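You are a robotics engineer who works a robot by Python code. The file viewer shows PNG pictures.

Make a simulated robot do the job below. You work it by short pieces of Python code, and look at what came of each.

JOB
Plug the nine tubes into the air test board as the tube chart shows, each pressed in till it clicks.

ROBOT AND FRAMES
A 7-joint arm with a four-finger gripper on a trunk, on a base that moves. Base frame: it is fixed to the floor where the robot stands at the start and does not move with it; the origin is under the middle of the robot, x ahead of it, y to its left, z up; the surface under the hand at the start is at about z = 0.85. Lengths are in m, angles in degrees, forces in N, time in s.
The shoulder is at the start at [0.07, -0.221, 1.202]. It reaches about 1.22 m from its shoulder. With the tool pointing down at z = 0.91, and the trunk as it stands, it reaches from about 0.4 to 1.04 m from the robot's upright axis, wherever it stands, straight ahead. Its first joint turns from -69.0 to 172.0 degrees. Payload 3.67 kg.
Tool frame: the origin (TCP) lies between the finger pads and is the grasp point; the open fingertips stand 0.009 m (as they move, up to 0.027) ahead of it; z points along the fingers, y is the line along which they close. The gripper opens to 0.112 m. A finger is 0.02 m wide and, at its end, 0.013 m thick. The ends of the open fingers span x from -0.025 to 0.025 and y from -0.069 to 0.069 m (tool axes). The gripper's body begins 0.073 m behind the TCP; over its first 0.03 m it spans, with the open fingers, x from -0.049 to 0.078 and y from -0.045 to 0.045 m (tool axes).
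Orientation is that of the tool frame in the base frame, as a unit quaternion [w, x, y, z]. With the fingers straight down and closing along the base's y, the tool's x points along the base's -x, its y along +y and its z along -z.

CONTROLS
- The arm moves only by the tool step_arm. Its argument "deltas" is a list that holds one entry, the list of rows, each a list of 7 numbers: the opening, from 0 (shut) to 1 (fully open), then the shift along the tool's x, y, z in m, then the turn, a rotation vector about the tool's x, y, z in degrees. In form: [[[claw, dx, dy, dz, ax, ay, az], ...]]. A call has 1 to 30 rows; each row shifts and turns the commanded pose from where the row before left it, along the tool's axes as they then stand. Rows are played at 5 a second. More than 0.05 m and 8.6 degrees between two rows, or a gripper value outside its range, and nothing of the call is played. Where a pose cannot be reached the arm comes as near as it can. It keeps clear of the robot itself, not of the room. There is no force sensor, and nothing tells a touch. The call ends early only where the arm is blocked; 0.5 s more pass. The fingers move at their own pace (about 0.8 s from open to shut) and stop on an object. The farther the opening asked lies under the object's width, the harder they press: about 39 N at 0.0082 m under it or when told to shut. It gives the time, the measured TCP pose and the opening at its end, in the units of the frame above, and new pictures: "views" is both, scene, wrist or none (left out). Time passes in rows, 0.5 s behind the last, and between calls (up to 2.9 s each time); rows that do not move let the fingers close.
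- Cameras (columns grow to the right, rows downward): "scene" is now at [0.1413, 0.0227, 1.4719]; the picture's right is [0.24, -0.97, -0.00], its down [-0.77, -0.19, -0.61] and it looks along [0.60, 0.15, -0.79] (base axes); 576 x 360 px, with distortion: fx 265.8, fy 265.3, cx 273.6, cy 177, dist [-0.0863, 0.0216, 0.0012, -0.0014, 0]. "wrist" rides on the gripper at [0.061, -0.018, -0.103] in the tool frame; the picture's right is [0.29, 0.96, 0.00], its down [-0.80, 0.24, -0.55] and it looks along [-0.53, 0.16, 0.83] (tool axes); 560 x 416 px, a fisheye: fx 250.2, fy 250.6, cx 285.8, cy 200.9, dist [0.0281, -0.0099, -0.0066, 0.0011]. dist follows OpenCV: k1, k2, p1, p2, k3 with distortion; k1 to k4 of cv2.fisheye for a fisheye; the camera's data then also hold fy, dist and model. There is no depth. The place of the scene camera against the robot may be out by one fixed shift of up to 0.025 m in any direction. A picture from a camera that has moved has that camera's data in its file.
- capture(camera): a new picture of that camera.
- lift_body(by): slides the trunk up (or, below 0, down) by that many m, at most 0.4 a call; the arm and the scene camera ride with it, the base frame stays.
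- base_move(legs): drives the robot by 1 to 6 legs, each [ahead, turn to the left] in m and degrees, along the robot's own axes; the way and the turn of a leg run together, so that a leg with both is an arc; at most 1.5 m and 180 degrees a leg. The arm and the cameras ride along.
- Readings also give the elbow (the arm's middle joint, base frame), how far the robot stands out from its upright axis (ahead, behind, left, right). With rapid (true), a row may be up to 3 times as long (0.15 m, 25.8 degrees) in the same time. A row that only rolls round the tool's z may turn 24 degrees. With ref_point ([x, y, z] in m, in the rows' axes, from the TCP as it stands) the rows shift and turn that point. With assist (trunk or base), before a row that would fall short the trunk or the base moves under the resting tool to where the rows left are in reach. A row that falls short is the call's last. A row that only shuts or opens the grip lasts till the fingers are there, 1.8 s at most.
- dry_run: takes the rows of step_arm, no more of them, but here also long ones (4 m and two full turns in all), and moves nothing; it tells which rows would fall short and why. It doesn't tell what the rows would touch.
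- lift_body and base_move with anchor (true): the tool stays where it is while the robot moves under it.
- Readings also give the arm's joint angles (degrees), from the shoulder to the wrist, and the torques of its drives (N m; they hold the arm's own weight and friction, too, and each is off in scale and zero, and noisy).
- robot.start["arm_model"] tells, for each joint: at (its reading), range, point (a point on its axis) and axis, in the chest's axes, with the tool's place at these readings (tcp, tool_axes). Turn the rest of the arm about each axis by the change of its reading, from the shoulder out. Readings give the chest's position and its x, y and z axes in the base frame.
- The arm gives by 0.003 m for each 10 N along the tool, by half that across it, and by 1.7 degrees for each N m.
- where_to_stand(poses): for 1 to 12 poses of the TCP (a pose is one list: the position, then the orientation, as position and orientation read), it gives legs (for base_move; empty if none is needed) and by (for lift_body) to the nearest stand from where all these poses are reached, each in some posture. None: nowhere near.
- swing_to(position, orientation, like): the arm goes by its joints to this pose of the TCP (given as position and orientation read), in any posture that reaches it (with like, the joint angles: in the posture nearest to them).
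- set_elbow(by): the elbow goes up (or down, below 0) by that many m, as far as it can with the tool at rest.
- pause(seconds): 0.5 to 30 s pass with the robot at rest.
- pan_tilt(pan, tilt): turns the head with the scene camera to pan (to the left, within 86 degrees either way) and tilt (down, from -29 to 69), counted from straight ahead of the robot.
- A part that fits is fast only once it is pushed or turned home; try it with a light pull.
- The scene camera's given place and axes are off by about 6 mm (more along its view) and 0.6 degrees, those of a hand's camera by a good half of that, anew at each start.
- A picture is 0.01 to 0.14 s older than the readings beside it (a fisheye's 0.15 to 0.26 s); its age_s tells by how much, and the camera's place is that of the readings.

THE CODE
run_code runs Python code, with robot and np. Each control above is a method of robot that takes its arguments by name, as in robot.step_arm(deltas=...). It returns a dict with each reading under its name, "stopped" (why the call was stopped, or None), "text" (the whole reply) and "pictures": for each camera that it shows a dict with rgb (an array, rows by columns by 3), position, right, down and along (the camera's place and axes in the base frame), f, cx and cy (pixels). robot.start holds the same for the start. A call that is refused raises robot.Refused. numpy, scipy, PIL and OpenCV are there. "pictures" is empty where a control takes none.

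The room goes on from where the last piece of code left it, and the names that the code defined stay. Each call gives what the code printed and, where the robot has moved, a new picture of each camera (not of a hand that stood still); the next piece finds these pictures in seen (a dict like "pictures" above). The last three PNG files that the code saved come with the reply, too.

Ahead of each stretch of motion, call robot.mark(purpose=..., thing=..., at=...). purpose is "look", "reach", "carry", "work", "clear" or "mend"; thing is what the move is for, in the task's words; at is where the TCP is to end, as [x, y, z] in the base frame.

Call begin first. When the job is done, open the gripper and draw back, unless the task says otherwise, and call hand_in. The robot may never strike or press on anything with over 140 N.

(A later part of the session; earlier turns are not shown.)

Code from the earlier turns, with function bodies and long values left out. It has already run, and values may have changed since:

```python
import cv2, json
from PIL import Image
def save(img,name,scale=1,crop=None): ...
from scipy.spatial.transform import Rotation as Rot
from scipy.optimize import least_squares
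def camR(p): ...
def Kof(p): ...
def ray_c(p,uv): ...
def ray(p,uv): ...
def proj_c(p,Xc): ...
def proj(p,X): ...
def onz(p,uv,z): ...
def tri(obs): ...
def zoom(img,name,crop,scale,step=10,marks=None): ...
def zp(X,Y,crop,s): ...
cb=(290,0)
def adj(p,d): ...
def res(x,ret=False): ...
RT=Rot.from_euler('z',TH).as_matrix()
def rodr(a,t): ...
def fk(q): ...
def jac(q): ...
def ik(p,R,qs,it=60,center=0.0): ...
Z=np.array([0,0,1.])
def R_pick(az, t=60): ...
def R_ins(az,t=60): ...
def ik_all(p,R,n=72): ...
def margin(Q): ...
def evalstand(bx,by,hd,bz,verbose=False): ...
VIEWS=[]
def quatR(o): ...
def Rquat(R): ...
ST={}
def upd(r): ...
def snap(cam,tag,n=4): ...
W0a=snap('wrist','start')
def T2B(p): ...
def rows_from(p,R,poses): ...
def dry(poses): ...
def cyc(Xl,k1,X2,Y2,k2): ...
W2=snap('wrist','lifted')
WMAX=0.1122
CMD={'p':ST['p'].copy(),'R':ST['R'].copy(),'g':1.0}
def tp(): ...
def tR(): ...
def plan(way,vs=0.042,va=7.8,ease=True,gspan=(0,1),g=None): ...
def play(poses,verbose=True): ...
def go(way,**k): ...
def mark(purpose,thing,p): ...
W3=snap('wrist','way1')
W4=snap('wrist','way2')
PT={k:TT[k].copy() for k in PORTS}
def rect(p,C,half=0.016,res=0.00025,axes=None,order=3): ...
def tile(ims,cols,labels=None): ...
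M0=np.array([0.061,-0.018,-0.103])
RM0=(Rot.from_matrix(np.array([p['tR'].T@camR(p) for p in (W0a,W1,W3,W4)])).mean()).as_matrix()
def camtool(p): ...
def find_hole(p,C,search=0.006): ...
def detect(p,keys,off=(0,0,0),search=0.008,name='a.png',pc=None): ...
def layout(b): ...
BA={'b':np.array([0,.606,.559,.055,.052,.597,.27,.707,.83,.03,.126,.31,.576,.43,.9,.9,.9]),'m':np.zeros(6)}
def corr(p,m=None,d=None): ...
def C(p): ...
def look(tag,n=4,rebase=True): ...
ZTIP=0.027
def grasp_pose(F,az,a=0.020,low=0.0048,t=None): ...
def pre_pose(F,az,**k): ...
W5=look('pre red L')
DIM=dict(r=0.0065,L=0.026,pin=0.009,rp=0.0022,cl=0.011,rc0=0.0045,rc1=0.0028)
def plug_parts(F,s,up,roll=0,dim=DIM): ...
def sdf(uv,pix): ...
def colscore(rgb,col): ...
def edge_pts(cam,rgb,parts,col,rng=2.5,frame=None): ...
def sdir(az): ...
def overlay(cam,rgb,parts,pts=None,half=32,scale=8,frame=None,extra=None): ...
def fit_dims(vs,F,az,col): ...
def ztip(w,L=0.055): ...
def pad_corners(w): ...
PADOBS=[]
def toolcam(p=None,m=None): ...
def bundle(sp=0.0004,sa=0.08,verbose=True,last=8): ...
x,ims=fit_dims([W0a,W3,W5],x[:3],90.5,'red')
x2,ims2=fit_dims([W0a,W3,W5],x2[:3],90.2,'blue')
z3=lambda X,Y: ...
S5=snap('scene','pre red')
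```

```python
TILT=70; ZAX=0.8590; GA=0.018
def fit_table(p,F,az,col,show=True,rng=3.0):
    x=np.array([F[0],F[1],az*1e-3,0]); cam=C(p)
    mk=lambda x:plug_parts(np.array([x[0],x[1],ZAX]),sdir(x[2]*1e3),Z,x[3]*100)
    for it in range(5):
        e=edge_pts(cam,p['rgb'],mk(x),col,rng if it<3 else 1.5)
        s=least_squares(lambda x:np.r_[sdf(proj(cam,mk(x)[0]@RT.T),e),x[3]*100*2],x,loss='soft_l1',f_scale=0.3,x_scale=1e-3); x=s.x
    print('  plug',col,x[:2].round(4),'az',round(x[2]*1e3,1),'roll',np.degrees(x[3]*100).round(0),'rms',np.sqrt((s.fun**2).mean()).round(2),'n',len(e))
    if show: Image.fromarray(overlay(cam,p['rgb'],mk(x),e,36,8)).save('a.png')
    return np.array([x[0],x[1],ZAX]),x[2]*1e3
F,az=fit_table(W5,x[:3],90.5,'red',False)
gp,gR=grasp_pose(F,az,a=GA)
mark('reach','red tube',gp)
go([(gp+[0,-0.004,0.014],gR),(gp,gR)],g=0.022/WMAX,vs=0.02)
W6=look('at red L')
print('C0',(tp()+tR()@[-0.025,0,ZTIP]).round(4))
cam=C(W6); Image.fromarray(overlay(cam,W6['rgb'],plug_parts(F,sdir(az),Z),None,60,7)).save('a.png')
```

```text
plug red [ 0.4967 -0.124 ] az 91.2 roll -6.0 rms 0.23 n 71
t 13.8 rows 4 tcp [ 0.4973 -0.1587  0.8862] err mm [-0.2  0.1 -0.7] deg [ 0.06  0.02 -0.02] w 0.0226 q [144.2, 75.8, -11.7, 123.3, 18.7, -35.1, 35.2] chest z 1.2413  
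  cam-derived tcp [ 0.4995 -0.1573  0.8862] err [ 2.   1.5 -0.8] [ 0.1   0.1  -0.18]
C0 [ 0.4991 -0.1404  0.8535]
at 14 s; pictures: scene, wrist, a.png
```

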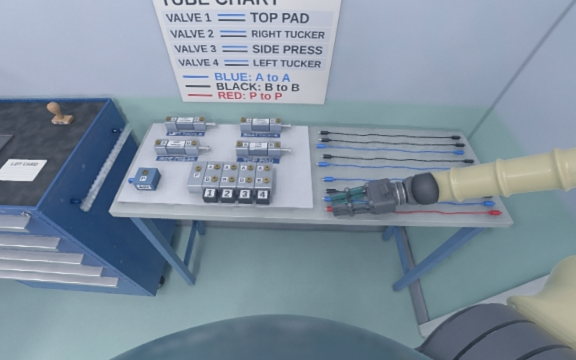

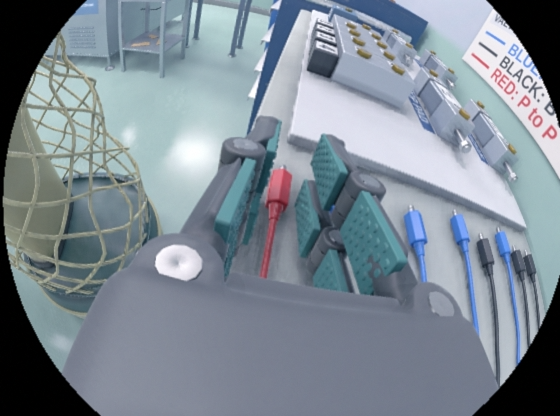

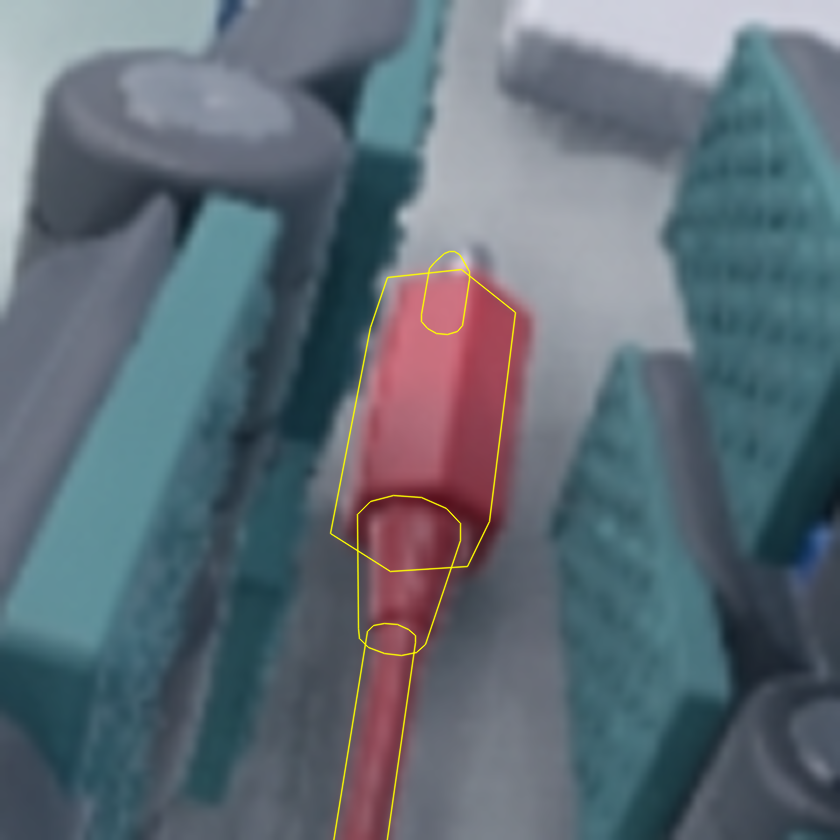

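```python
F6,az6=fit_table(W6,F+[0.0014,0,0],az,'red',False)
print('F in tool',(tR().T@(F6-tp())).round(4),'s',(tR().T@sdir(az6)).round(3))
def grip(g): return play([(g,CMD['p'],CMD['R'])])
mark('reach','red tube',tp())
r=grip(0.0)
W7=look('closed red L',rebase=False)
zoom(W7['rgb'],'a.png',(230,110,350,260),8)
```

```text
plug red [ 0.498  -0.1237] az 90.8 roll -4.0 rms 0.27 n 91
F in tool [-0.0141 -0.0007  0.0408] s [0.34  0.005 0.94 ]
t 14.4 rows 1 tcp [ 0.4976 -0.1596  0.8862] err mm [-1.9 -2.4  0. ] deg [0.03 0.04 0.55] w 0.0154 q [143.5, 75.6, -11.1, 123.0, 18.4, -35.7, 35.4] chest z 1.2413  
  cam-derived tcp [ 0.4986 -0.1584  0.886 ] err [-0.9 -1.1 -0.1] [-0.04 -0.02  0.46]
at 14 s; pictures: scene, wrist, a.png
```

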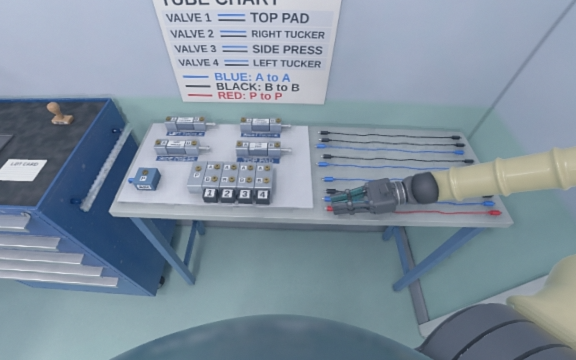

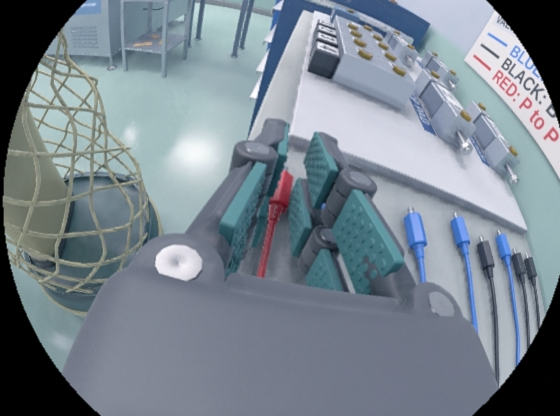

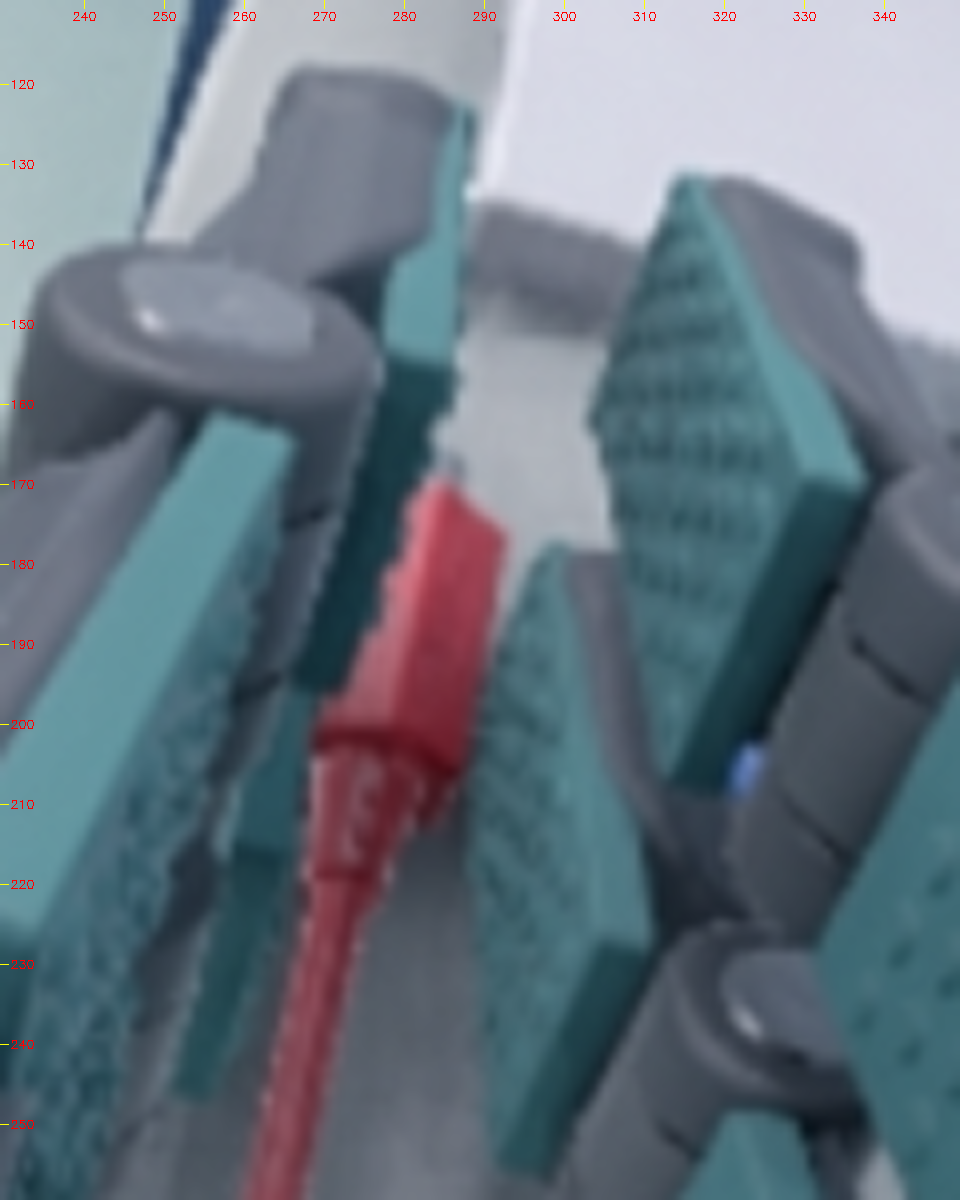

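```python
def look(tag,n=4,K=0.5):
    a0,R0=np.array(ST['r']['position']),quatR(ST['r']['orientation'])
    p=snap('wrist',tag,n); a,R=camtool(p); p['cmd']=(CMD['p'].copy(),CMD['R'].copy())
    am=(a+a0)/2; Rm=Rot.from_matrix(np.array([R,R0])).mean().as_matrix(); ST['p'],ST['R']=am,Rm
    p['tp2'],p['tR2']=am,Rm
    # use the mean of both readings as the camera's given pose
    p['position']=am+Rm@M0; p['right'],p['down'],p['along']=(Rm@RM0).T
    e=(am-CMD['p']); ea=Rot.from_matrix(Rm@CMD['R'].T).as_rotvec()
    print('  mean tcp',tp().round(4),'err',(e@RT*1e3).round(1),np.degrees(ea@RT).round(2))
    CMD['p']=CMD['p']+K*e; CMD['R']=Rot.from_rotvec(K*ea).as_matrix()@CMD['R']
    return p
for p in VIEWS:
    if p['cam']=='wrist':
        a,R=camtool(p); a0=p['tp']; am=(a+a0)/2; Rm=Rot.from_matrix(np.array([R,p['tR']])).mean().as_matrix()
        if p is W7: am=(a+np.array(ST['r']['position']))/2
        p['position']=am+Rm@M0; p['right'],p['down'],p['along']=(Rm@RM0).T; p['tp2'],p['tR2']=am,Rm
bundle(sp=0.0006,sa=0.1)
CMD['p']=(CMD['p']+W6['tp2']+W7['tp2'])/3
HAND={'F':np.array([-0.0141,0,0.0408]),'s':np.array([0.342,0,0.940])}
def ins_pose(P,az,h):
    """tool pose that puts the plug's face h above P, plug upright; az = side of the camera"""
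    s=HAND['s']/np.linalg.norm(HAND['s']); t=np.degrees(np.arctan2(s[2],s[0])); R=R_ins(az,t)
    v=R@s; ax=np.cross(v,-Z); R=Rot.from_rotvec(ax).as_matrix()@R
    return np.array(P)+h*Z-R@HAND['F'],R
ip,iR=ins_pose(PT['P'],180,0.020); print(ip)
mark('carry','red tube',ins_pose(PT['P'],180,0.0)[0])
go([(np.array([0.498,-0.152,0.915]),R_pick(91,67)),(np.array([0.50,-0.02,0.975]),R_pick(110,40)),(np.array([0.515,0.19,0.99]),R_pick(160,-4)),(ip,iR)])
W8=look('pre P')
S8=snap('scene','pre P')
zoom(W8['rgb'],'a.png',(230,100,350,250),8); zoom(S8['rgb'],'b.png',(130,100,430,250),5,20)
```

```text
cost 9.5 n 164
b [-1.000e-04  6.023e-01  5.567e-01  5.210e-02  4.960e-02  5.934e-01
  2.564e-01  6.994e-01  8.185e-01  2.510e-02  1.210e-01  2.927e-01
  5.736e-01  4.128e-01  9.084e-01  9.086e-01  9.084e-01] 
sd [1.8 0.6 0.5 0.5 0.1 0.6 0.6 0.7 1.1 0.5 0.3 0.8 0.6 1.1 0.8 0.8 1.1]
m [-0.9 -1.3 -0.6] [ 0.14 -0.11 -0.09] sd [0.3 0.2 0.7] [0.08 0.1  0.09] pad [ 0.1  0.5  0.5  0.2 -0.1  0. ]
start [-1.6  3.9 -0.2] [-0.06  0.03  0.01] rms 0.03 max 1A 0.09
lifted [-0.1 -0.2  0.3] [-0.03  0.06 -0.01] rms 0.04 max LA 0.09
way1 [ 0.2  0.3 -0.5] [-0.04  0.    0.08] rms 0.05 max 1A 0.08
way2 [-0.6  0.1  0.4] [ 0.01 -0.03 -0.03] rms 0.03 max 4B 0.07
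pre red L [ 0.4 -0.2 -0. ] [-0.01 -0.01 -0.07] rms 0.02 max 4A 0.03
[0.56617678 0.25638422 0.96190695]
t 19.2 rows 18 tcp [0.5233 0.2171 0.9848] err mm [-42.9 -39.3  22.9] deg [  1.65   9.36 -11.58] w 0.0154 q [144.3, -14.4, 23.5, 118.2, -33.8, -20.4, 87.7] chest z 1.2405  ["out of reach, approached as far as the arm can: row 16 (row 16: the arm would meet the robot's body; short by 0.014 m and 4.0 degrees)"]
!!! STOP time_s: 19.2
position: [0.3601, 0.4374, 0.9848]
orientation: [0.09, -0.141, 0.986, 0.019]
gripper_width: 0.0154
joint angles: [144.3, -14.4, 23.5, 118.2, -33.8, -20.4, 87.7]
joint torques: [35.45, 12.08, 0.16, -8.43, -0.15, -0.06, 0.19]
elbow: [0.2755, 0.2001, 1.622]
out of reach, approached as far as the arm can: row 16 (row 16: the arm would meet the robot's body; short by 0.014 m and 4.0 degrees)
joints allow a turn about the tool's z of: [0.0, -290.0]
trunk travel left (down, up): [-0.688, 0.152]
robot x, y, heading: [-0.0521, -0.0202, 45.3]
stands out: [0.654, 0.28, 0.3, 0.304]
chest position: [-0.054, -0.0221, 1.2405]
chest axes: [[0.7013, 0.7129, 0.0], [-0.7129, 0.7013, 0.0005], [0.0003, -0.0004, 1.0]]
head pan, tilt: [-15.0, 52.1]
Traceback (most recent call last):
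  File "code24", line 28, in <module>
    go([(np.array([0.498,-0.152,0.915]),R_pick(91,67)),(np.array([0.50,-0.02,0.975]),R_pick(110,40)),(np.array([0.515,0.19,0.99]),R_pick(160,-4)),(ip,iR)])
    ~~^^^^^^^^^^^^^^^^^^^^^^^^^^^^^^^^^^^^^^^^^^^^^^^^^^^^^^^^^^^^^^^^^^^^^^^^^^^^^^^^^^^^^^^^^^^^^^^^^^^^^^^^^^^^^^^^^^^^^^^^^^^^^^^^^^^^^^^^^^^^^^^^^^^^^
  File "code12", line 40, in go
    def go(way,**k): return play(plan(way,**k))
                            ~~~~^^^^^^^^^^^^^^^
  File "code12", line 38, in play
    print('!!! STOP',r['text']); raise RuntimeError('stopped')
                                 ^^^^^^^^^^^^^^^^^^^^^^^^^^^^^
RuntimeError: stopped
at 19 s; pictures: scene, wrist
```

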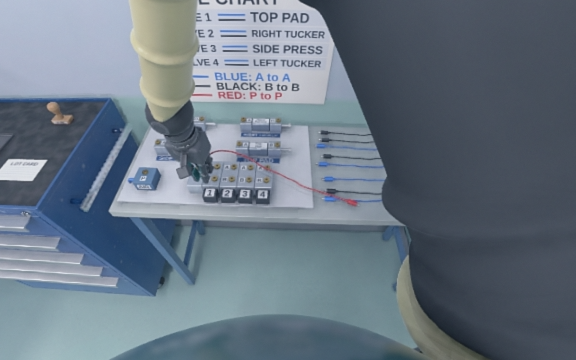

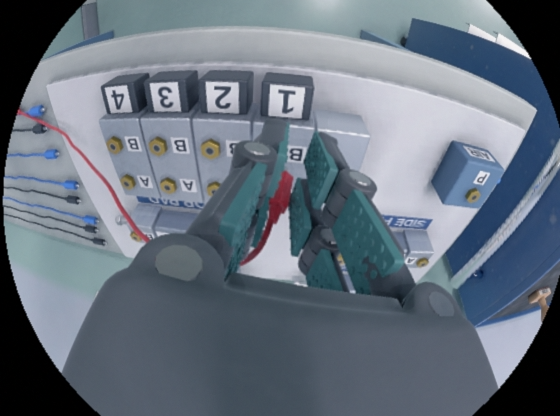

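```python
CMD['p'],CMD['R']=ST['p'].copy(),ST['R'].copy()
W8=look('short of P'); S8=snap('scene','short of P')
def dryp(poses):
    if len(poses)>30: poses=[poses[int(round(i))] for i in np.linspace(0,len(poses)-1,30)]
    return robot.dry_run(deltas=[rows_from(CMD['p'],CMD['R'],poses)])['text']
print(dryp(plan([(ip,iR)])))
print(dryp(plan([(ip,iR),ins_pose(PT['P'],180,0.0)])))
print(dryp(plan([ins_pose(PT['AIR'],180,0.02)])))
print(dryp(plan([ins_pose(PT['LA'],180,0.02)])))
def chest(): 
    r=ST['r']; return np.array(r['chest position']),np.array(r['chest axes']).T
def swivels(p,R,n=36):
    c,Rc=chest(); Q,E=ik_all(Rc.T@(T2B(p)-c),Rc.T@RT@R,n); ok=margin(Q).min(1)>0
    for q,e in zip(Q[ok],E[ok]): print('   ',np.degrees(q).round(0),((Rc@e+c)@RT).round(2))
print('now',np.array(ST['r']['elbow'])@RT); swivels(tp(),tR())
print('AIR'); swivels(*ins_pose(PT['AIR'],180,0.02))
zoom(S8['rgb'],'b.png',(130,100,430,250),5,20)
```

```text
mean tcp [0.5244 0.2167 0.9841] err [ 1.1 -0.4 -0.7] [ 0.01 -0.07  0.05]
every row is in reach
every row is in reach
every row is in reach
every row is in reach
now [0.33719805 0.0473047  1.622     ]
    [104.  25.  70. 118. -95. -76. 121.] [ 0.58 -0.23  1.35]
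    [ 96.  28.  79. 118. -99. -85. 120.] [ 0.59 -0.24  1.28]
    [  86.   28.   89.  118. -104.  -94.  119.] [ 0.59 -0.25  1.21]
    [  77.   28.   99.  118. -109. -102.  116.] [ 0.58 -0.24  1.14]
    [  68.   26.  109.  118. -114. -111.  113.] [ 0.57 -0.23  1.07]
    [145. -15.  23. 118. -30. -20.  85.] [0.33 0.06 1.63]
    [141.  -8.  28. 118. -51. -26. 102.] [0.38 0.   1.62]
    [137.  -1.  33. 118. -64. -33. 112.] [ 0.43 -0.04  1.6 ]
    [132.   6.  39. 118. -73. -41. 117.] [ 0.47 -0.09  1.57]
    [126.  12.  45. 118. -80. -50. 120.] [ 0.51 -0.13  1.52]
    [120.  17.  53. 118. -85. -59. 121.] [ 0.54 -0.17  1.47]
    [113.  22.  61. 118. -90. -68. 122.] [ 0.57 -0.2   1.41]
    [104.  25.  70. 118.  85.  76. -59.] [ 0.58 -0.23  1.35]
    [ 96.  28.  79. 118.  81.  85. -60.] [ 0.59 -0.24  1.28]
    [ 86.  28.  89. 118.  76.  94. -61.] [ 0.59 -0.25  1.21]
    [ 77.  28.  99. 118.  71. 102. -64.] [ 0.58 -0.24  1.14]
    [ 68.  26. 109. 118.  66. 111. -67.] [ 0.57 -0.23  1.07]
    [145. -15.  23. 118. 150.  20. -95.] [0.33 0.06 1.63]
    [141.  -8.  28. 118. 129.  26. -78.] [0.38 0.   1.62]
    [137.  -1.  33. 118. 116.  33. -68.] [ 0.43 -0.04  1.6 ]
    [132.   6.  39. 118. 107.  41. -63.] [ 0.47 -0.09  1.57]
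    [126.  12.  45. 118. 100.  50. -60.] [ 0.51 -0.13  1.52]
    [120.  17.  53. 118.  95.  59. -59.] [ 0.54 -0.17  1.47]
    [113.  22.  61. 118.  90.  68. -58.] [ 0.57 -0.2   1.41]
AIR
    [  95.    6.   76.   97. -105.  -83.  111.] [ 0.58 -0.04  1.28]
    [  88.    7.   84.   97. -112.  -90.  108.] [ 0.58 -0.05  1.22]
    [  81.    7.   92.   97. -118.  -97.  105.] [ 0.57 -0.06  1.16]
    [  74.    6.  100.   97. -125. -104.  101.] [ 0.56 -0.06  1.1 ]
    [  67.    5.  107.   97. -133. -110.   96.] [ 0.54 -0.05  1.04]
    [130. -18.  37.  97. -62. -38. 105.] [0.39 0.11 1.53]
    [126. -13.  42.  97. -72. -45. 110.] [0.44 0.07 1.51]
    [120.  -8.  48.  97. -80. -52. 112.] [0.48 0.04 1.48]
    [115.  -3.  55.  97. -87. -60. 113.] [0.51 0.02 1.44]
    [109.   1.  62.  97. -93. -68. 113.] [ 0.54 -0.01  1.39]
    [102.   4.  69.  97. -99. -76. 112.] [ 0.56 -0.03  1.34]
    [ 95.   6.  76.  97.  75.  83. -69.] [ 0.58 -0.04  1.28]
    [ 88.   7.  84.  97.  68.  90. -72.] [ 0.58 -0.05  1.22]
    [ 81.   7.  92.  97.  62.  97. -75.] [ 0.57 -0.06  1.16]
    [ 74.   6. 100.  97.  55. 104. -79.] [ 0.56 -0.06  1.1 ]
    [ 67.   5. 107.  97.  47. 110. -84.] [ 0.54 -0.05  1.04]
    [130. -18.  37.  97. 118.  38. -75.] [0.39 0.11 1.53]
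    [126. -13.  42.  97. 108.  45. -70.] [0.44 0.07 1.51]
    [120.  -8.  48.  97. 100.  52. -68.] [0.48 0.04 1.48]
    [115.  -3.  55.  97.  93.  60. -67.] [0.51 0.02 1.44]
    [109.   1.  62.  97.  87.  68. -67.] [ 0.54 -0.01  1.39]
    [102.   4.  69.  97.  81.  76. -68.] [ 0.56 -0.03  1.34]
at 19 s; pictures: scene, wrist, b.png
```

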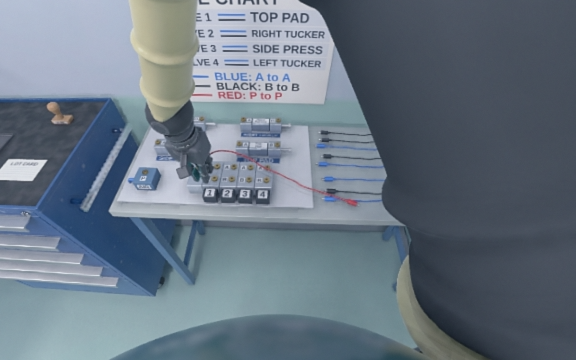

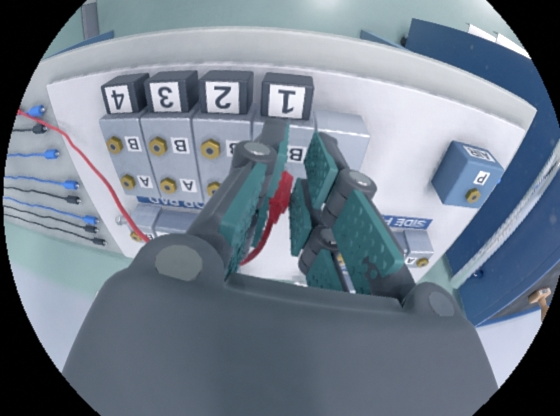

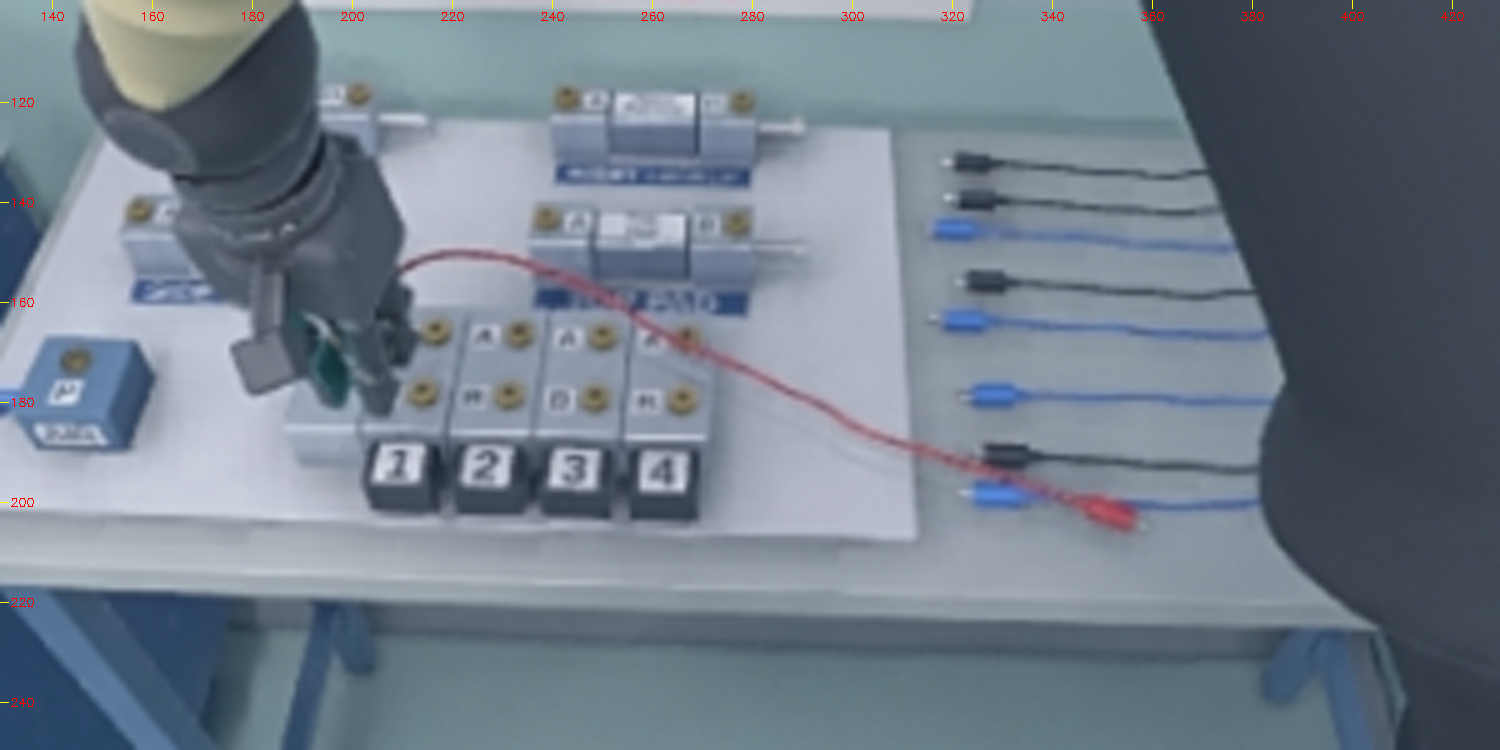

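```python
mark('mend','red tube',tp())
r=upd(robot.set_elbow(by=-0.10)); print(r['text'])
ip,iR=ins_pose(PT['P'],180,0.018)
pl=plan([(ip,iR)],vs=0.03); print(dryp(pl))
mark('carry','red tube',ins_pose(PT['P'],180,0.0)[0])
play(pl)
W9=look('pre P'); S9=snap('scene','pre P')
zoom(W9['rgb'],'a.png',(230,100,350,250),8); zoom(S9['rgb'],'b.png',(130,100,430,250),5,20)
```

```text
time_s: 21.3
position: [0.3615, 0.4378, 0.9841]
orientation: [0.091, -0.141, 0.986, 0.019]
gripper_width: 0.0154
joint angles: [126.4, 11.8, 45.4, 118.1, -79.9, -49.9, 120.2]
joint torques: [39.63, 3.14, 11.61, -6.04, -0.2, -0.28, 0.01]
elbow: [0.5134, 0.1236, 1.5285]
trunk travel left (down, up): [-0.688, 0.152]
robot x, y, heading: [-0.0521, -0.0202, 45.3]
stands out: [0.654, 0.28, 0.3, 0.39]
chest position: [-0.0548, -0.0221, 1.2419]
chest axes: [[0.7012, 0.7129, 0.0003], [-0.7129, 0.7012, -0.0006], [-0.0006, 0.0002, 1.0]]
head pan, tilt: [-15.0, 52.1]
every row is in reach
t 23.1 rows 4 tcp [0.5682 0.2545 0.9588] err mm [ 2.1 -1.9 -1.1] deg [ 0.28 -0.01 -0.22] w 0.0154 q [124.6, 6.1, 42.9, 113.6, -91.0, -48.4, 117.6] chest z 1.2396  
  mean tcp [0.5685 0.2545 0.9583] err [ 2.4 -1.9 -1.6] [ 0.21  0.04 -0.32]
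at 23 s; pictures: scene, wrist, a.png, b.png
```

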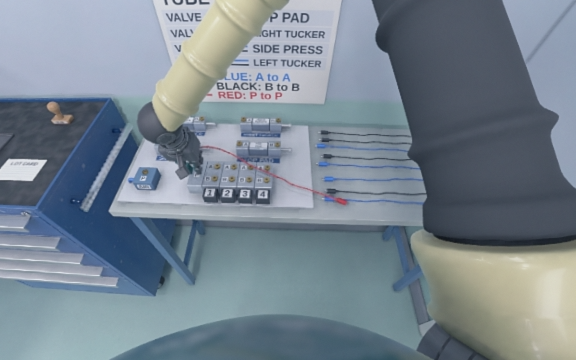

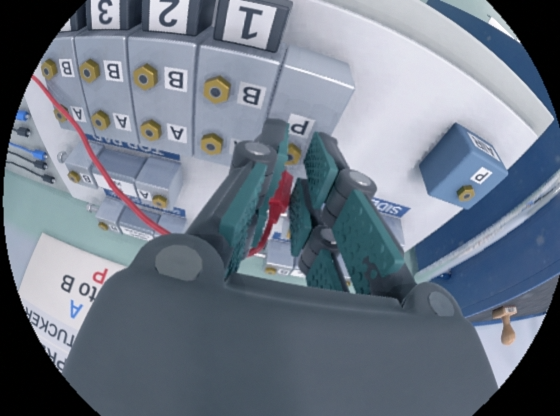

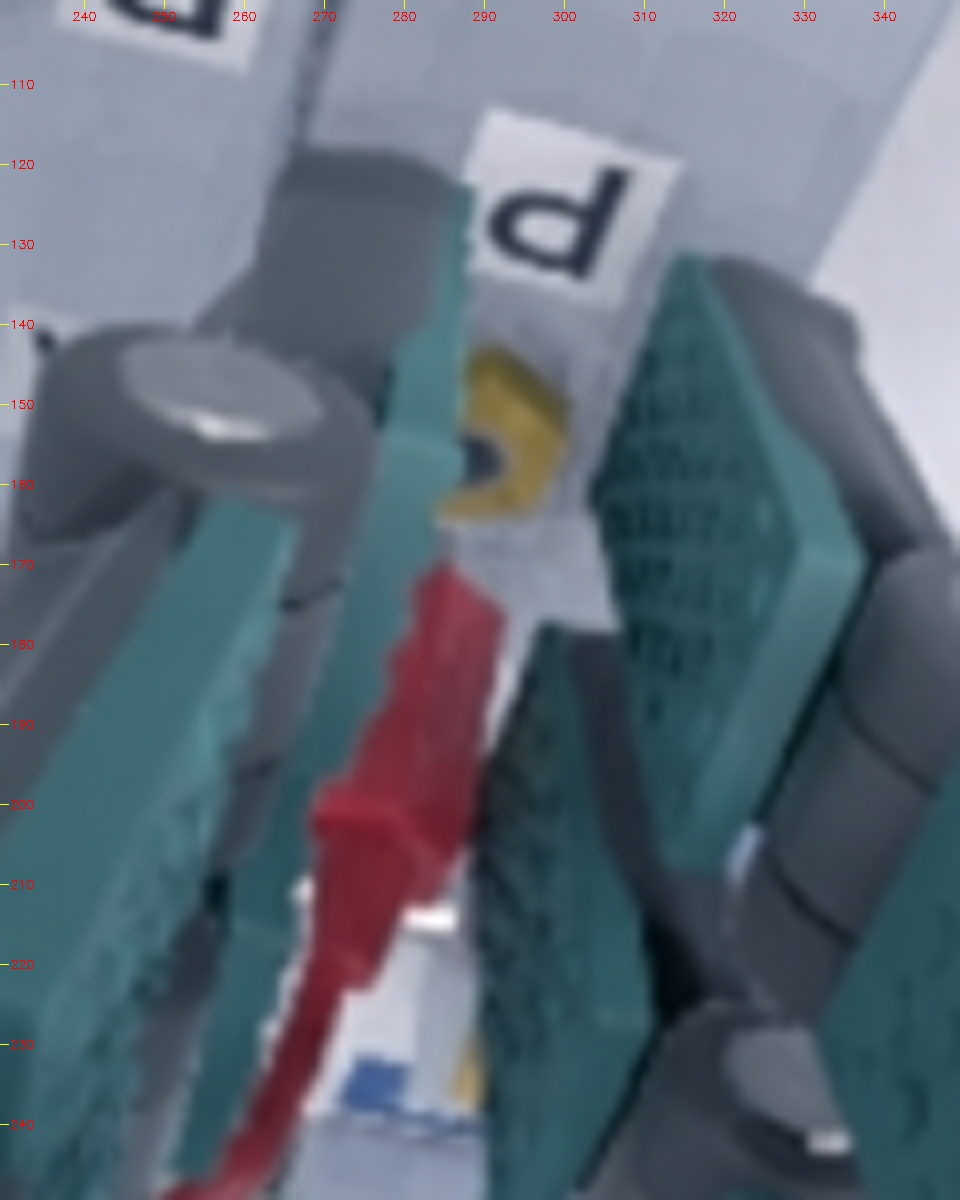

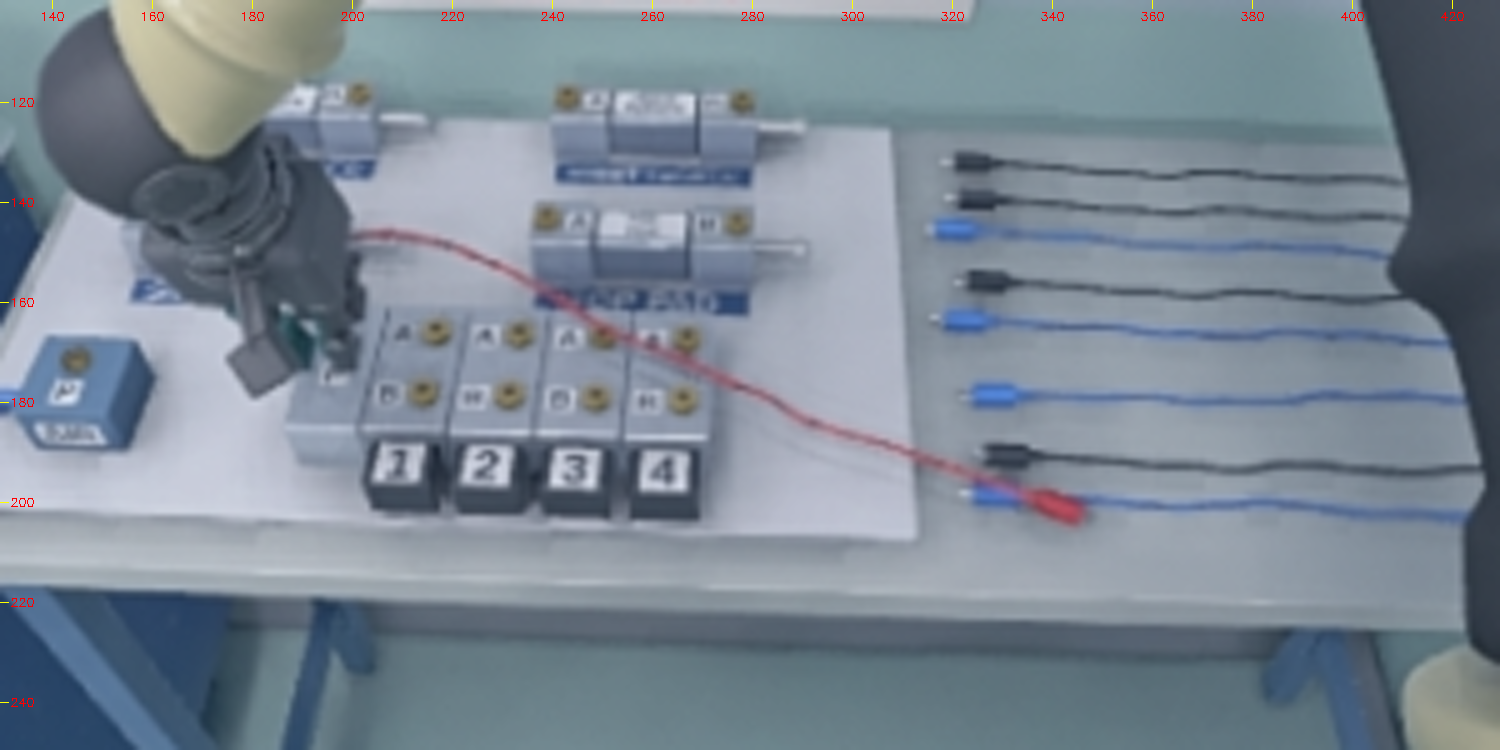

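```python
I,L=detect(W8,['4A','4B','3B','3A','2B','AIR','SA'],search=0.005,pc=C(W8))
I2,L2=detect(W9,['4B','3B','3A','2B','2A','1A','1B','AIR','TA','TB'],search=0.005,pc=C(W9)); Image.fromarray(tile(I+I2,10,L+L2)).save('c.png')
bundle(sp=0.0006,sa=0.1,last=3)
def truetool(p):
    q=C(p); Rt=camR(q)@(Rot.from_rotvec(BA['m'][3:]).as_matrix()@RM0).T
    return (q['position']-Rt@(M0+BA['m'][:3]))@RT, RT.T@Rt
I3=np.eye(3)
def hand_parts(x):
    s=np.array([np.sin(x[3]),np.sin(x[4]),np.cos(x[3])]); return plug_parts(x[:3],s,np.array([1.,0,0]),x[5]),s/np.linalg.norm(s)
def fit_hand(p,col,F0,s0,sd=0.0007,sang=2.0,name='a.png'):
    cam=toolcam(p); x0=np.r_[F0[0],0,F0[2],np.arctan2(s0[0],s0[2]),0,0]; x=x0.copy()
    dr=F0-cam['position']; dr/=np.linalg.norm(dr)
    for it in range(5):
        e=edge_pts(cam,p['rgb'],hand_parts(x)[0],col,3 if it<3 else 1.5,frame=I3)
        e=e[e[:,0]>286.5-(e[:,1]-162)*0.40+1.0]     # right of the near finger's edge
        f=lambda x:np.r_[sdf(proj(cam,hand_parts(x)[0][0]),e)/0.5,(x[:3]-x0[:3])@dr/sd*2,(x[:3]-x0[:3])/0.003,(x[3:5]-x0[3:5])/np.radians(sang)*2,x[5]/np.radians(5)]
        s=least_squares(f,x,loss='soft_l1',f_scale=1,x_scale=1e-3); x=s.x
    parts,sv=hand_parts(x)
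    print('  in hand F',x[:3].round(4),'pitch,yaw,roll',np.degrees(x[3:]).round(1),'tip',(x[:3]+sv*DIM['pin']).round(4),'n',len(e),'rms',(np.sqrt((s.fun[:len(e)]**2).mean())*.5).round(2))
    return x[:3],sv,overlay(cam,p['rgb'],parts,e,36,8,frame=I3)
ims=[]
for p in (W7,W8,W9):
    Fh,sh,im=fit_hand(p,'red',HAND['F'],HAND['s']); ims.append(im)
Image.fromarray(tile(ims,3)).save('a.png')
a,R=truetool(W9); print('true tool',a.round(4),'F',(a+R@Fh).round(4),'axis',(R@sh).round(3),'port',PT['P'].round(4))
```

```text
cost 19.5 n 210
b [5.000e-04 6.024e-01 5.567e-01 5.220e-02 4.970e-02 5.934e-01 2.567e-01
 6.996e-01 8.187e-01 2.510e-02 1.212e-01 2.931e-01 5.735e-01 4.134e-01
 9.082e-01 9.084e-01 9.082e-01] 
sd [1.6 0.5 0.4 0.4 0.1 0.5 0.5 0.6 0.9 0.5 0.3 0.6 0.5 0.8 0.7 0.7 0.8]
m [-1.  -1.2 -1. ] [ 0.22 -0.05 -0.12] sd [0.3 0.2 0.6] [0.06 0.08 0.09] pad [ 0.2  0.5  0.6  0.1 -0.3 -0.1]
pre red L [ 0.6 -0.3 -0.3] [-0.05 -0.01 -0.1 ] rms 0.02 max 4A 0.04
short of P [ 0.8 -0.1 -0.4] [-0.14  0.05  0.05] rms 0.05 max SA 0.1
pre P [-1.   0.1  1.2] [-0.03  0.05 -0.05] rms 0.07 max TA 0.15
  in hand F [-0.0148  0.0006  0.0403] pitch,yaw,roll [20.8  2.  -0.4] tip [-0.0119  0.0009  0.0478] n 45 rms 0.17
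  in hand F [-0.0149  0.0005  0.0403] pitch,yaw,roll [19.9  2.4 -4.6] tip [-0.0122  0.0009  0.0479] n 45 rms 0.22
  in hand F [-0.0147  0.0003  0.0404] pitch,yaw,roll [20.1  1.6 -3.6] tip [-0.0119  0.0005  0.0479] n 45 rms 0.23
true tool [0.5675 0.2545 0.9595] F [0.5951 0.2547 0.9265] axis [-0.004  0.031 -1.   ] port [0.5933 0.2567 0.9082]
at 23 s; pictures: c.png, a.png
```

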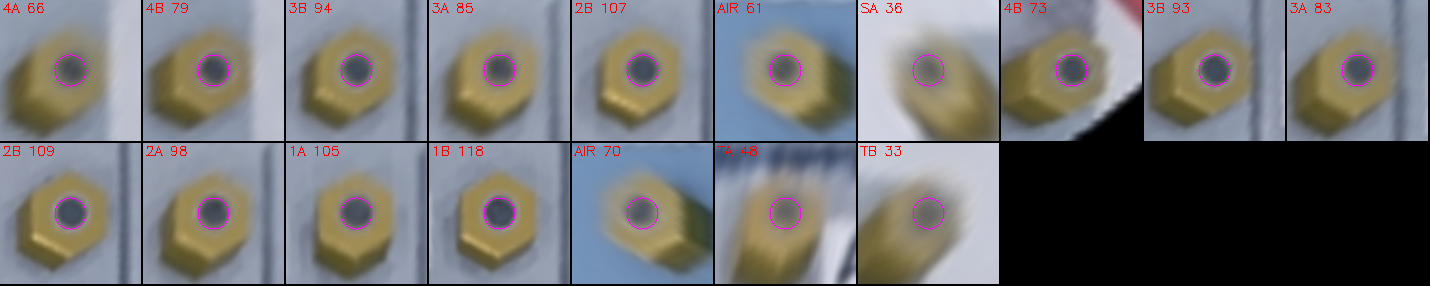

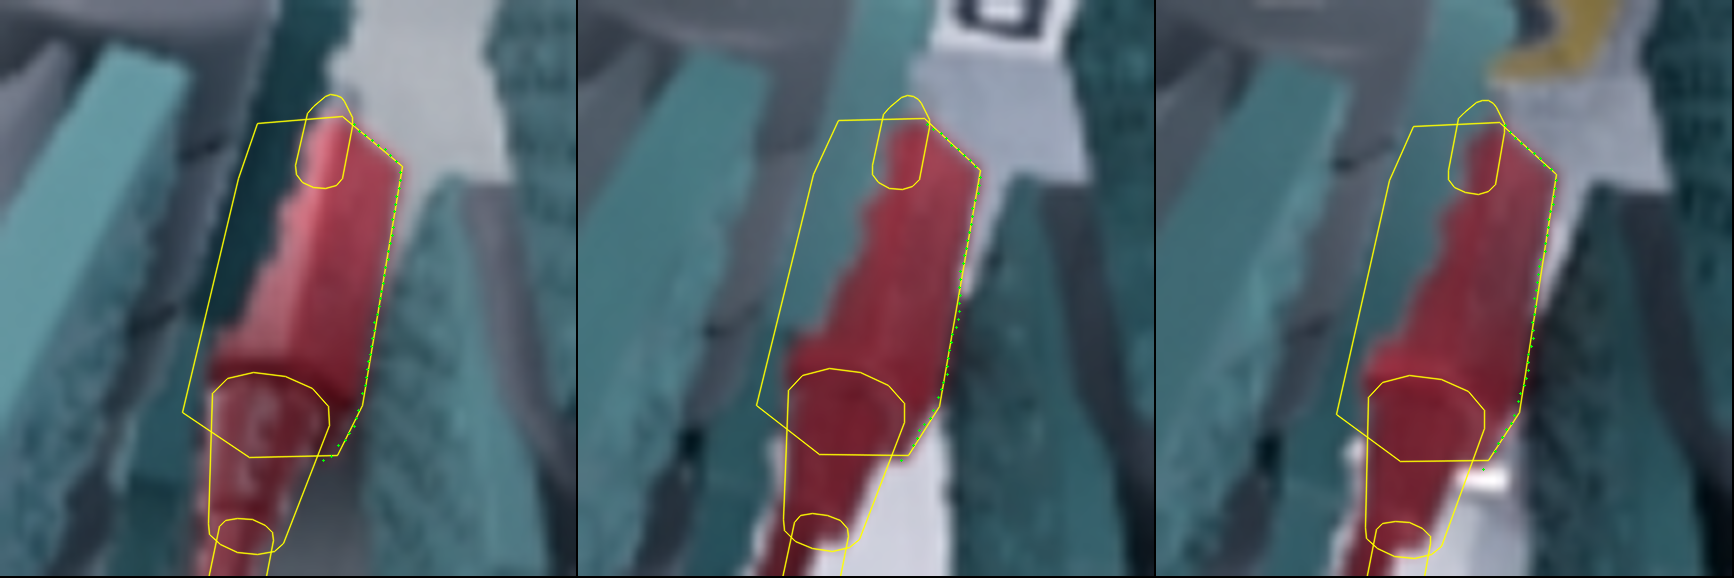

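```python
HAND['F']=np.array([-0.0147,0.0003,0.0404]); HAND['s']=np.array([np.sin(np.radians(20.2)),0.012,np.cos(np.radians(20.2))]); HAND['s']/=np.linalg.norm(HAND['s'])
def pnp(p,keys,search=0.004,minscore=45,sp=0.0007,sa=0.12,name='c.png'):
    p['d']=np.zeros(6); o={}; ims=[];lab=[]
    for k in keys:
        uv=proj(C(p),T2B(PT[k]))[0]
        if not(8<uv[0]<552 and 8<uv[1]<408): continue
        h=find_hole(C(p),PT[k],search)
        if h is None or h[1]<minscore: continue
        o[k]=h[0]; a,_=rect(C(p),h[2],0.014,0.0002); a=a.copy(); cv2.circle(a,(70,70),16,(255,0,255),1); ims.append(a); lab.append('%s %.0f'%(k,h[1]))
    for rep in range(3):
        ks=list(o)
        if not ks: print('  no ports seen'); return truetool(p)
        X=np.array([PT[k] for k in ks])@RT.T; U=np.array([o[k] for k in ks])
        f=lambda d:np.r_[((proj(corr(p,None,d),X)-U)/0.15).ravel(),d[:3]/sp,d[3:]/np.radians(sa)]
        s=least_squares(f,np.zeros(6),loss='cauchy',f_scale=2,x_scale=1e-3); e=np.abs(s.fun[:-6].reshape(-1,2)).max(1)*.15
        if e.max()<0.5: break
        print('  drop',ks[e.argmax()],e.max().round(2)); o.pop(ks[e.argmax()])
    p['d']=s.x; p['obs']=o
    print('  pnp',list(o),'d',(s.x[:3]@RT*1e3).round(1),np.degrees(s.x[3:]@RT).round(2),'max',e.max().round(2))
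    if name and ims: Image.fromarray(tile(ims,10,lab)).save(name)
    return truetool(p)
def settrue(a,R): CMD['p'],CMD['R']=T2B(a),RT@R
def where(a,R,k):
    Fw=a+R@HAND['F']; tip=Fw+R@HAND['s']*DIM['pin']
    print('  pin off %s: %s mm, face height %.1f mm, lean %s deg'%(k,((tip-PT[k])[:2]*1e3).round(1),(Fw[2]-PT[k][2])*1e3,np.degrees((R@HAND['s'])[:2]).round(1))); return tip-PT[k],Fw[2]-PT[k][2]
settrue(*truetool(W9))
go([ins_pose(PT['P'],180,0.0105)],ease=False)
W10=look('over P',K=0); a,R=pnp(W10,['4B','3B','3A','2B','2A','1A','1B','AIR','TA']); where(a,R,'P')
print(ST['r']['joint torques'])
def circ(P,r=0.0032): an=np.radians(np.arange(0,360,20)); return P+np.c_[np.cos(an),np.sin(an),0*an]*r
def show_ins(p,k,name='a.png'):
    parts=plug_parts(HAND['F'],HAND['s'],np.array([1.,0,0]))
    im=overlay(toolcam(p),p['rgb'],parts,None,44,8,frame=I3,extra=[proj(C(p),circ(PT[k])@RT.T)])
    c=proj(toolcam(p),parts[0]).mean(0).round().astype(int); raw=cv2.resize(p['rgb'][c[1]-44:c[1]+44,c[0]-44:c[0]+44],None,fx=8,fy=8,interpolation=cv2.INTER_CUBIC)
    Image.fromarray(np.concatenate([im,raw],1)).save(name)
show_ins(W10,'P')
```

```text
t 23.7 rows 1 tcp [0.5656 0.2564 0.9505] err mm [ 0.  -0.4 -1. ] deg [-0.41 -0.32  0.04] w 0.0154 q [124.2, 4.7, 42.4, 113.2, -91.5, -48.8, 118.2] chest z 1.2397  
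  mean tcp [0.5662 0.2562 0.9503] err [ 0.6 -0.6 -1.2] [-0.4  -0.35  0.04]
  pnp ['4B', '3B', '3A', '2B', '2A', '1A', '1B'] d [ 0.4 -0.9  2.2] [ 0.23  0.16 -0.02] max 0.26
  pin off P: [ 1.  -1.4] mm, face height 11.3 mm, lean [ 0.2 -0.2] deg
[42.09, 5.52, 13.13, -6.05, -0.27, -0.1, 0.11]
at 24 s; pictures: scene, wrist, c.png, a.png
```

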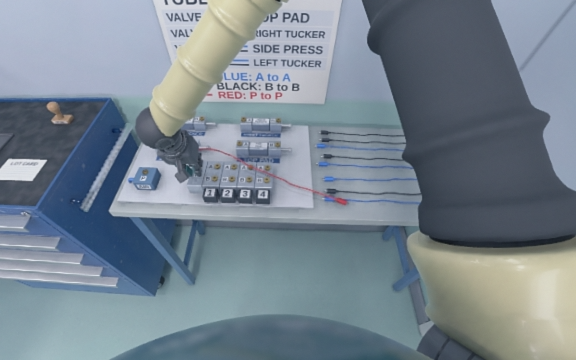

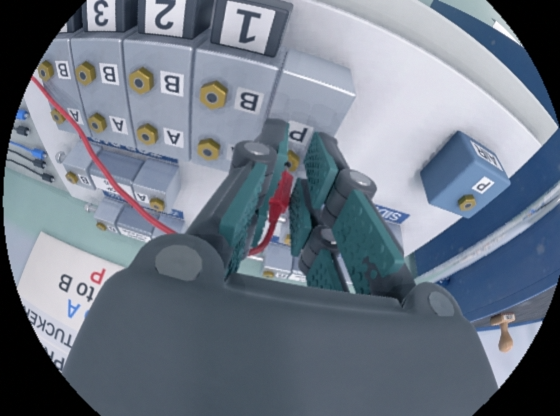

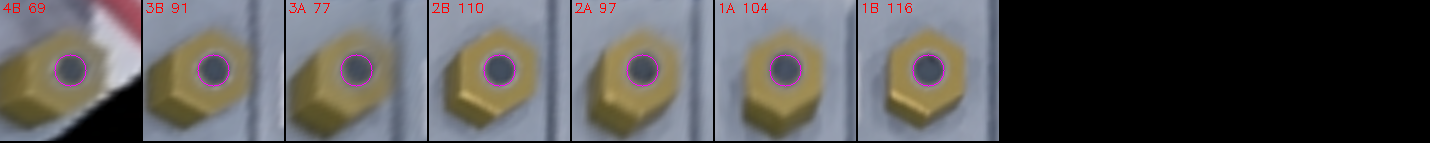

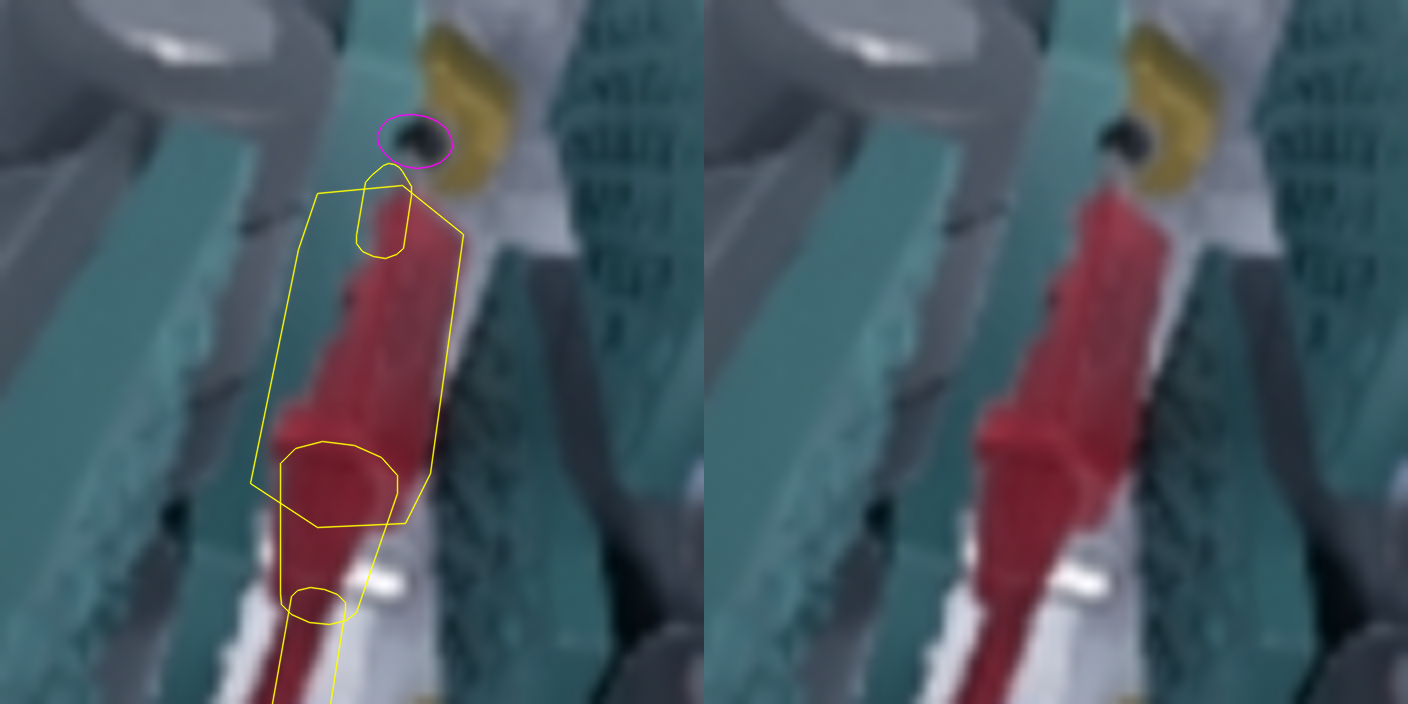

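```python
print(seen['wrist']['position'],seen['wrist']['age_s'],camtool(seen['wrist'])[0]@RT)
for i in range(3):
    c=robot.capture(camera='wrist')['pictures']['wrist']; print(c['position'],c['age_s'],(camtool(c)[0]@RT).round(4),np.abs(c['rgb'].astype(int)-W10['rgb']).mean().round(2))
W11=look('over P',K=0); a,R=pnp(W11,['4B','3B','3A','2B','2A','1A','1B','AIR','TA'],name=None); where(a,R,'P')
print({k:(W11['obs'][k]-W10['obs'][k]).round(2) for k in W10['obs'] if k in W11['obs']})
```

```text
[0.3057 0.4336 1.0254] 0.165 [0.56680686 0.25592805 0.95009105]
[0.3057 0.4336 1.0254] 0.165 [0.5668 0.2559 0.9501] 3.08
[0.3057 0.4336 1.0254] 0.165 [0.5668 0.2559 0.9501] 15.35
[0.3057 0.4336 1.0254] 0.165 [0.5668 0.2559 0.9501] 3.89
  mean tcp [0.5662 0.2562 0.9503] err [ 0.6 -0.6 -1.2] [-0.4  -0.35  0.04]
  pnp ['4B', '3B', '3A', '2B', '2A', '1A', '1B', 'AIR', 'TA'] d [ 0.4 -1.3  3. ] [0.41 0.3  0.06] max 0.11
  pin off P: [ 0.6 -1.2] mm, face height 11.9 mm, lean [0. 0.] deg
{'4B': array([-0.01, -0.02]), '3B': array([-0., -0.]), '3A': array([0.01, 0.  ]), '2B': array([-0.  , -0.01]), '2A': array([-0.01,  0.01]), '1A': array([-0.01, -0.01]), '1B': array([-0.  ,  0.01])}
at 24 s; pictures: none, as the robot has not moved
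```

```python
W10['obs']={}; W11['obs']={}
def hold(n=1): return [(CMD['g'],CMD['p'].copy(),CMD['R'].copy())]*n
def go(way,rest=0,check=True,**k):
    pl=plan(way,**k); pl=pl+[pl[-1]]*rest
    if check and len(pl)>5:
        t=dryp(pl)
        if t!='every row is in reach': raise RuntimeError('dry run: '+t)
    return play(pl)
play(hold(1))
W12=look('over P',K=0); a,R=pnp(W12,['4B','3B','3A','2B','2A','1A','1B','AIR','TA'],name=None); where(a,R,'P')
print({k:(W12['obs'][k]-proj(C(W11),T2B(PT[k]))[0]).round(2) for k in W12['obs']})
print(a.round(4),(CMD['p']@RT).round(4),ST['r']['joint torques'])
```

```text
t 23.9 rows 1 tcp [0.5657 0.2562 0.9506] err mm [ 0.1 -0.6 -0.9] deg [-0.16 -0.26  0.09] w 0.0154 q [124.1, 4.8, 42.5, 113.3, -91.6, -48.6, 118.2] chest z 1.24  
  mean tcp [0.5665 0.2564 0.9504] err [ 0.9 -0.4 -1.1] [-0.13 -0.3   0.1 ]
  pnp ['4B', '3B', '3A', '2B', '2A', '1A', '1B', 'AIR', 'TA'] d [-0.9 -0.2  0.5] [-0.12 -0.04 -0.02] max 0.18
  pin off P: [ 0.3 -0.9] mm, face height 10.1 mm, lean [ 0.3 -0.2] deg
{'4B': array([-1.01,  1.19]), '3B': array([-1.33,  1.45]), '3A': array([-0.97,  1.23]), '2B': array([-1.62,  1.68]), '2A': array([-1.26,  1.43]), '1A': array([-1.19,  1.75]), '1B': array([-1.62,  1.96]), 'AIR': array([0.46, 2.56]), 'TA': array([-0.51,  0.55])}
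[0.5656 0.2561 0.9509] [0.5656 0.2568 0.9515] [41.91, 4.89, 10.51, -5.82, -0.16, -0.39, -0.03]
at 24 s; pictures: scene, wrist
```

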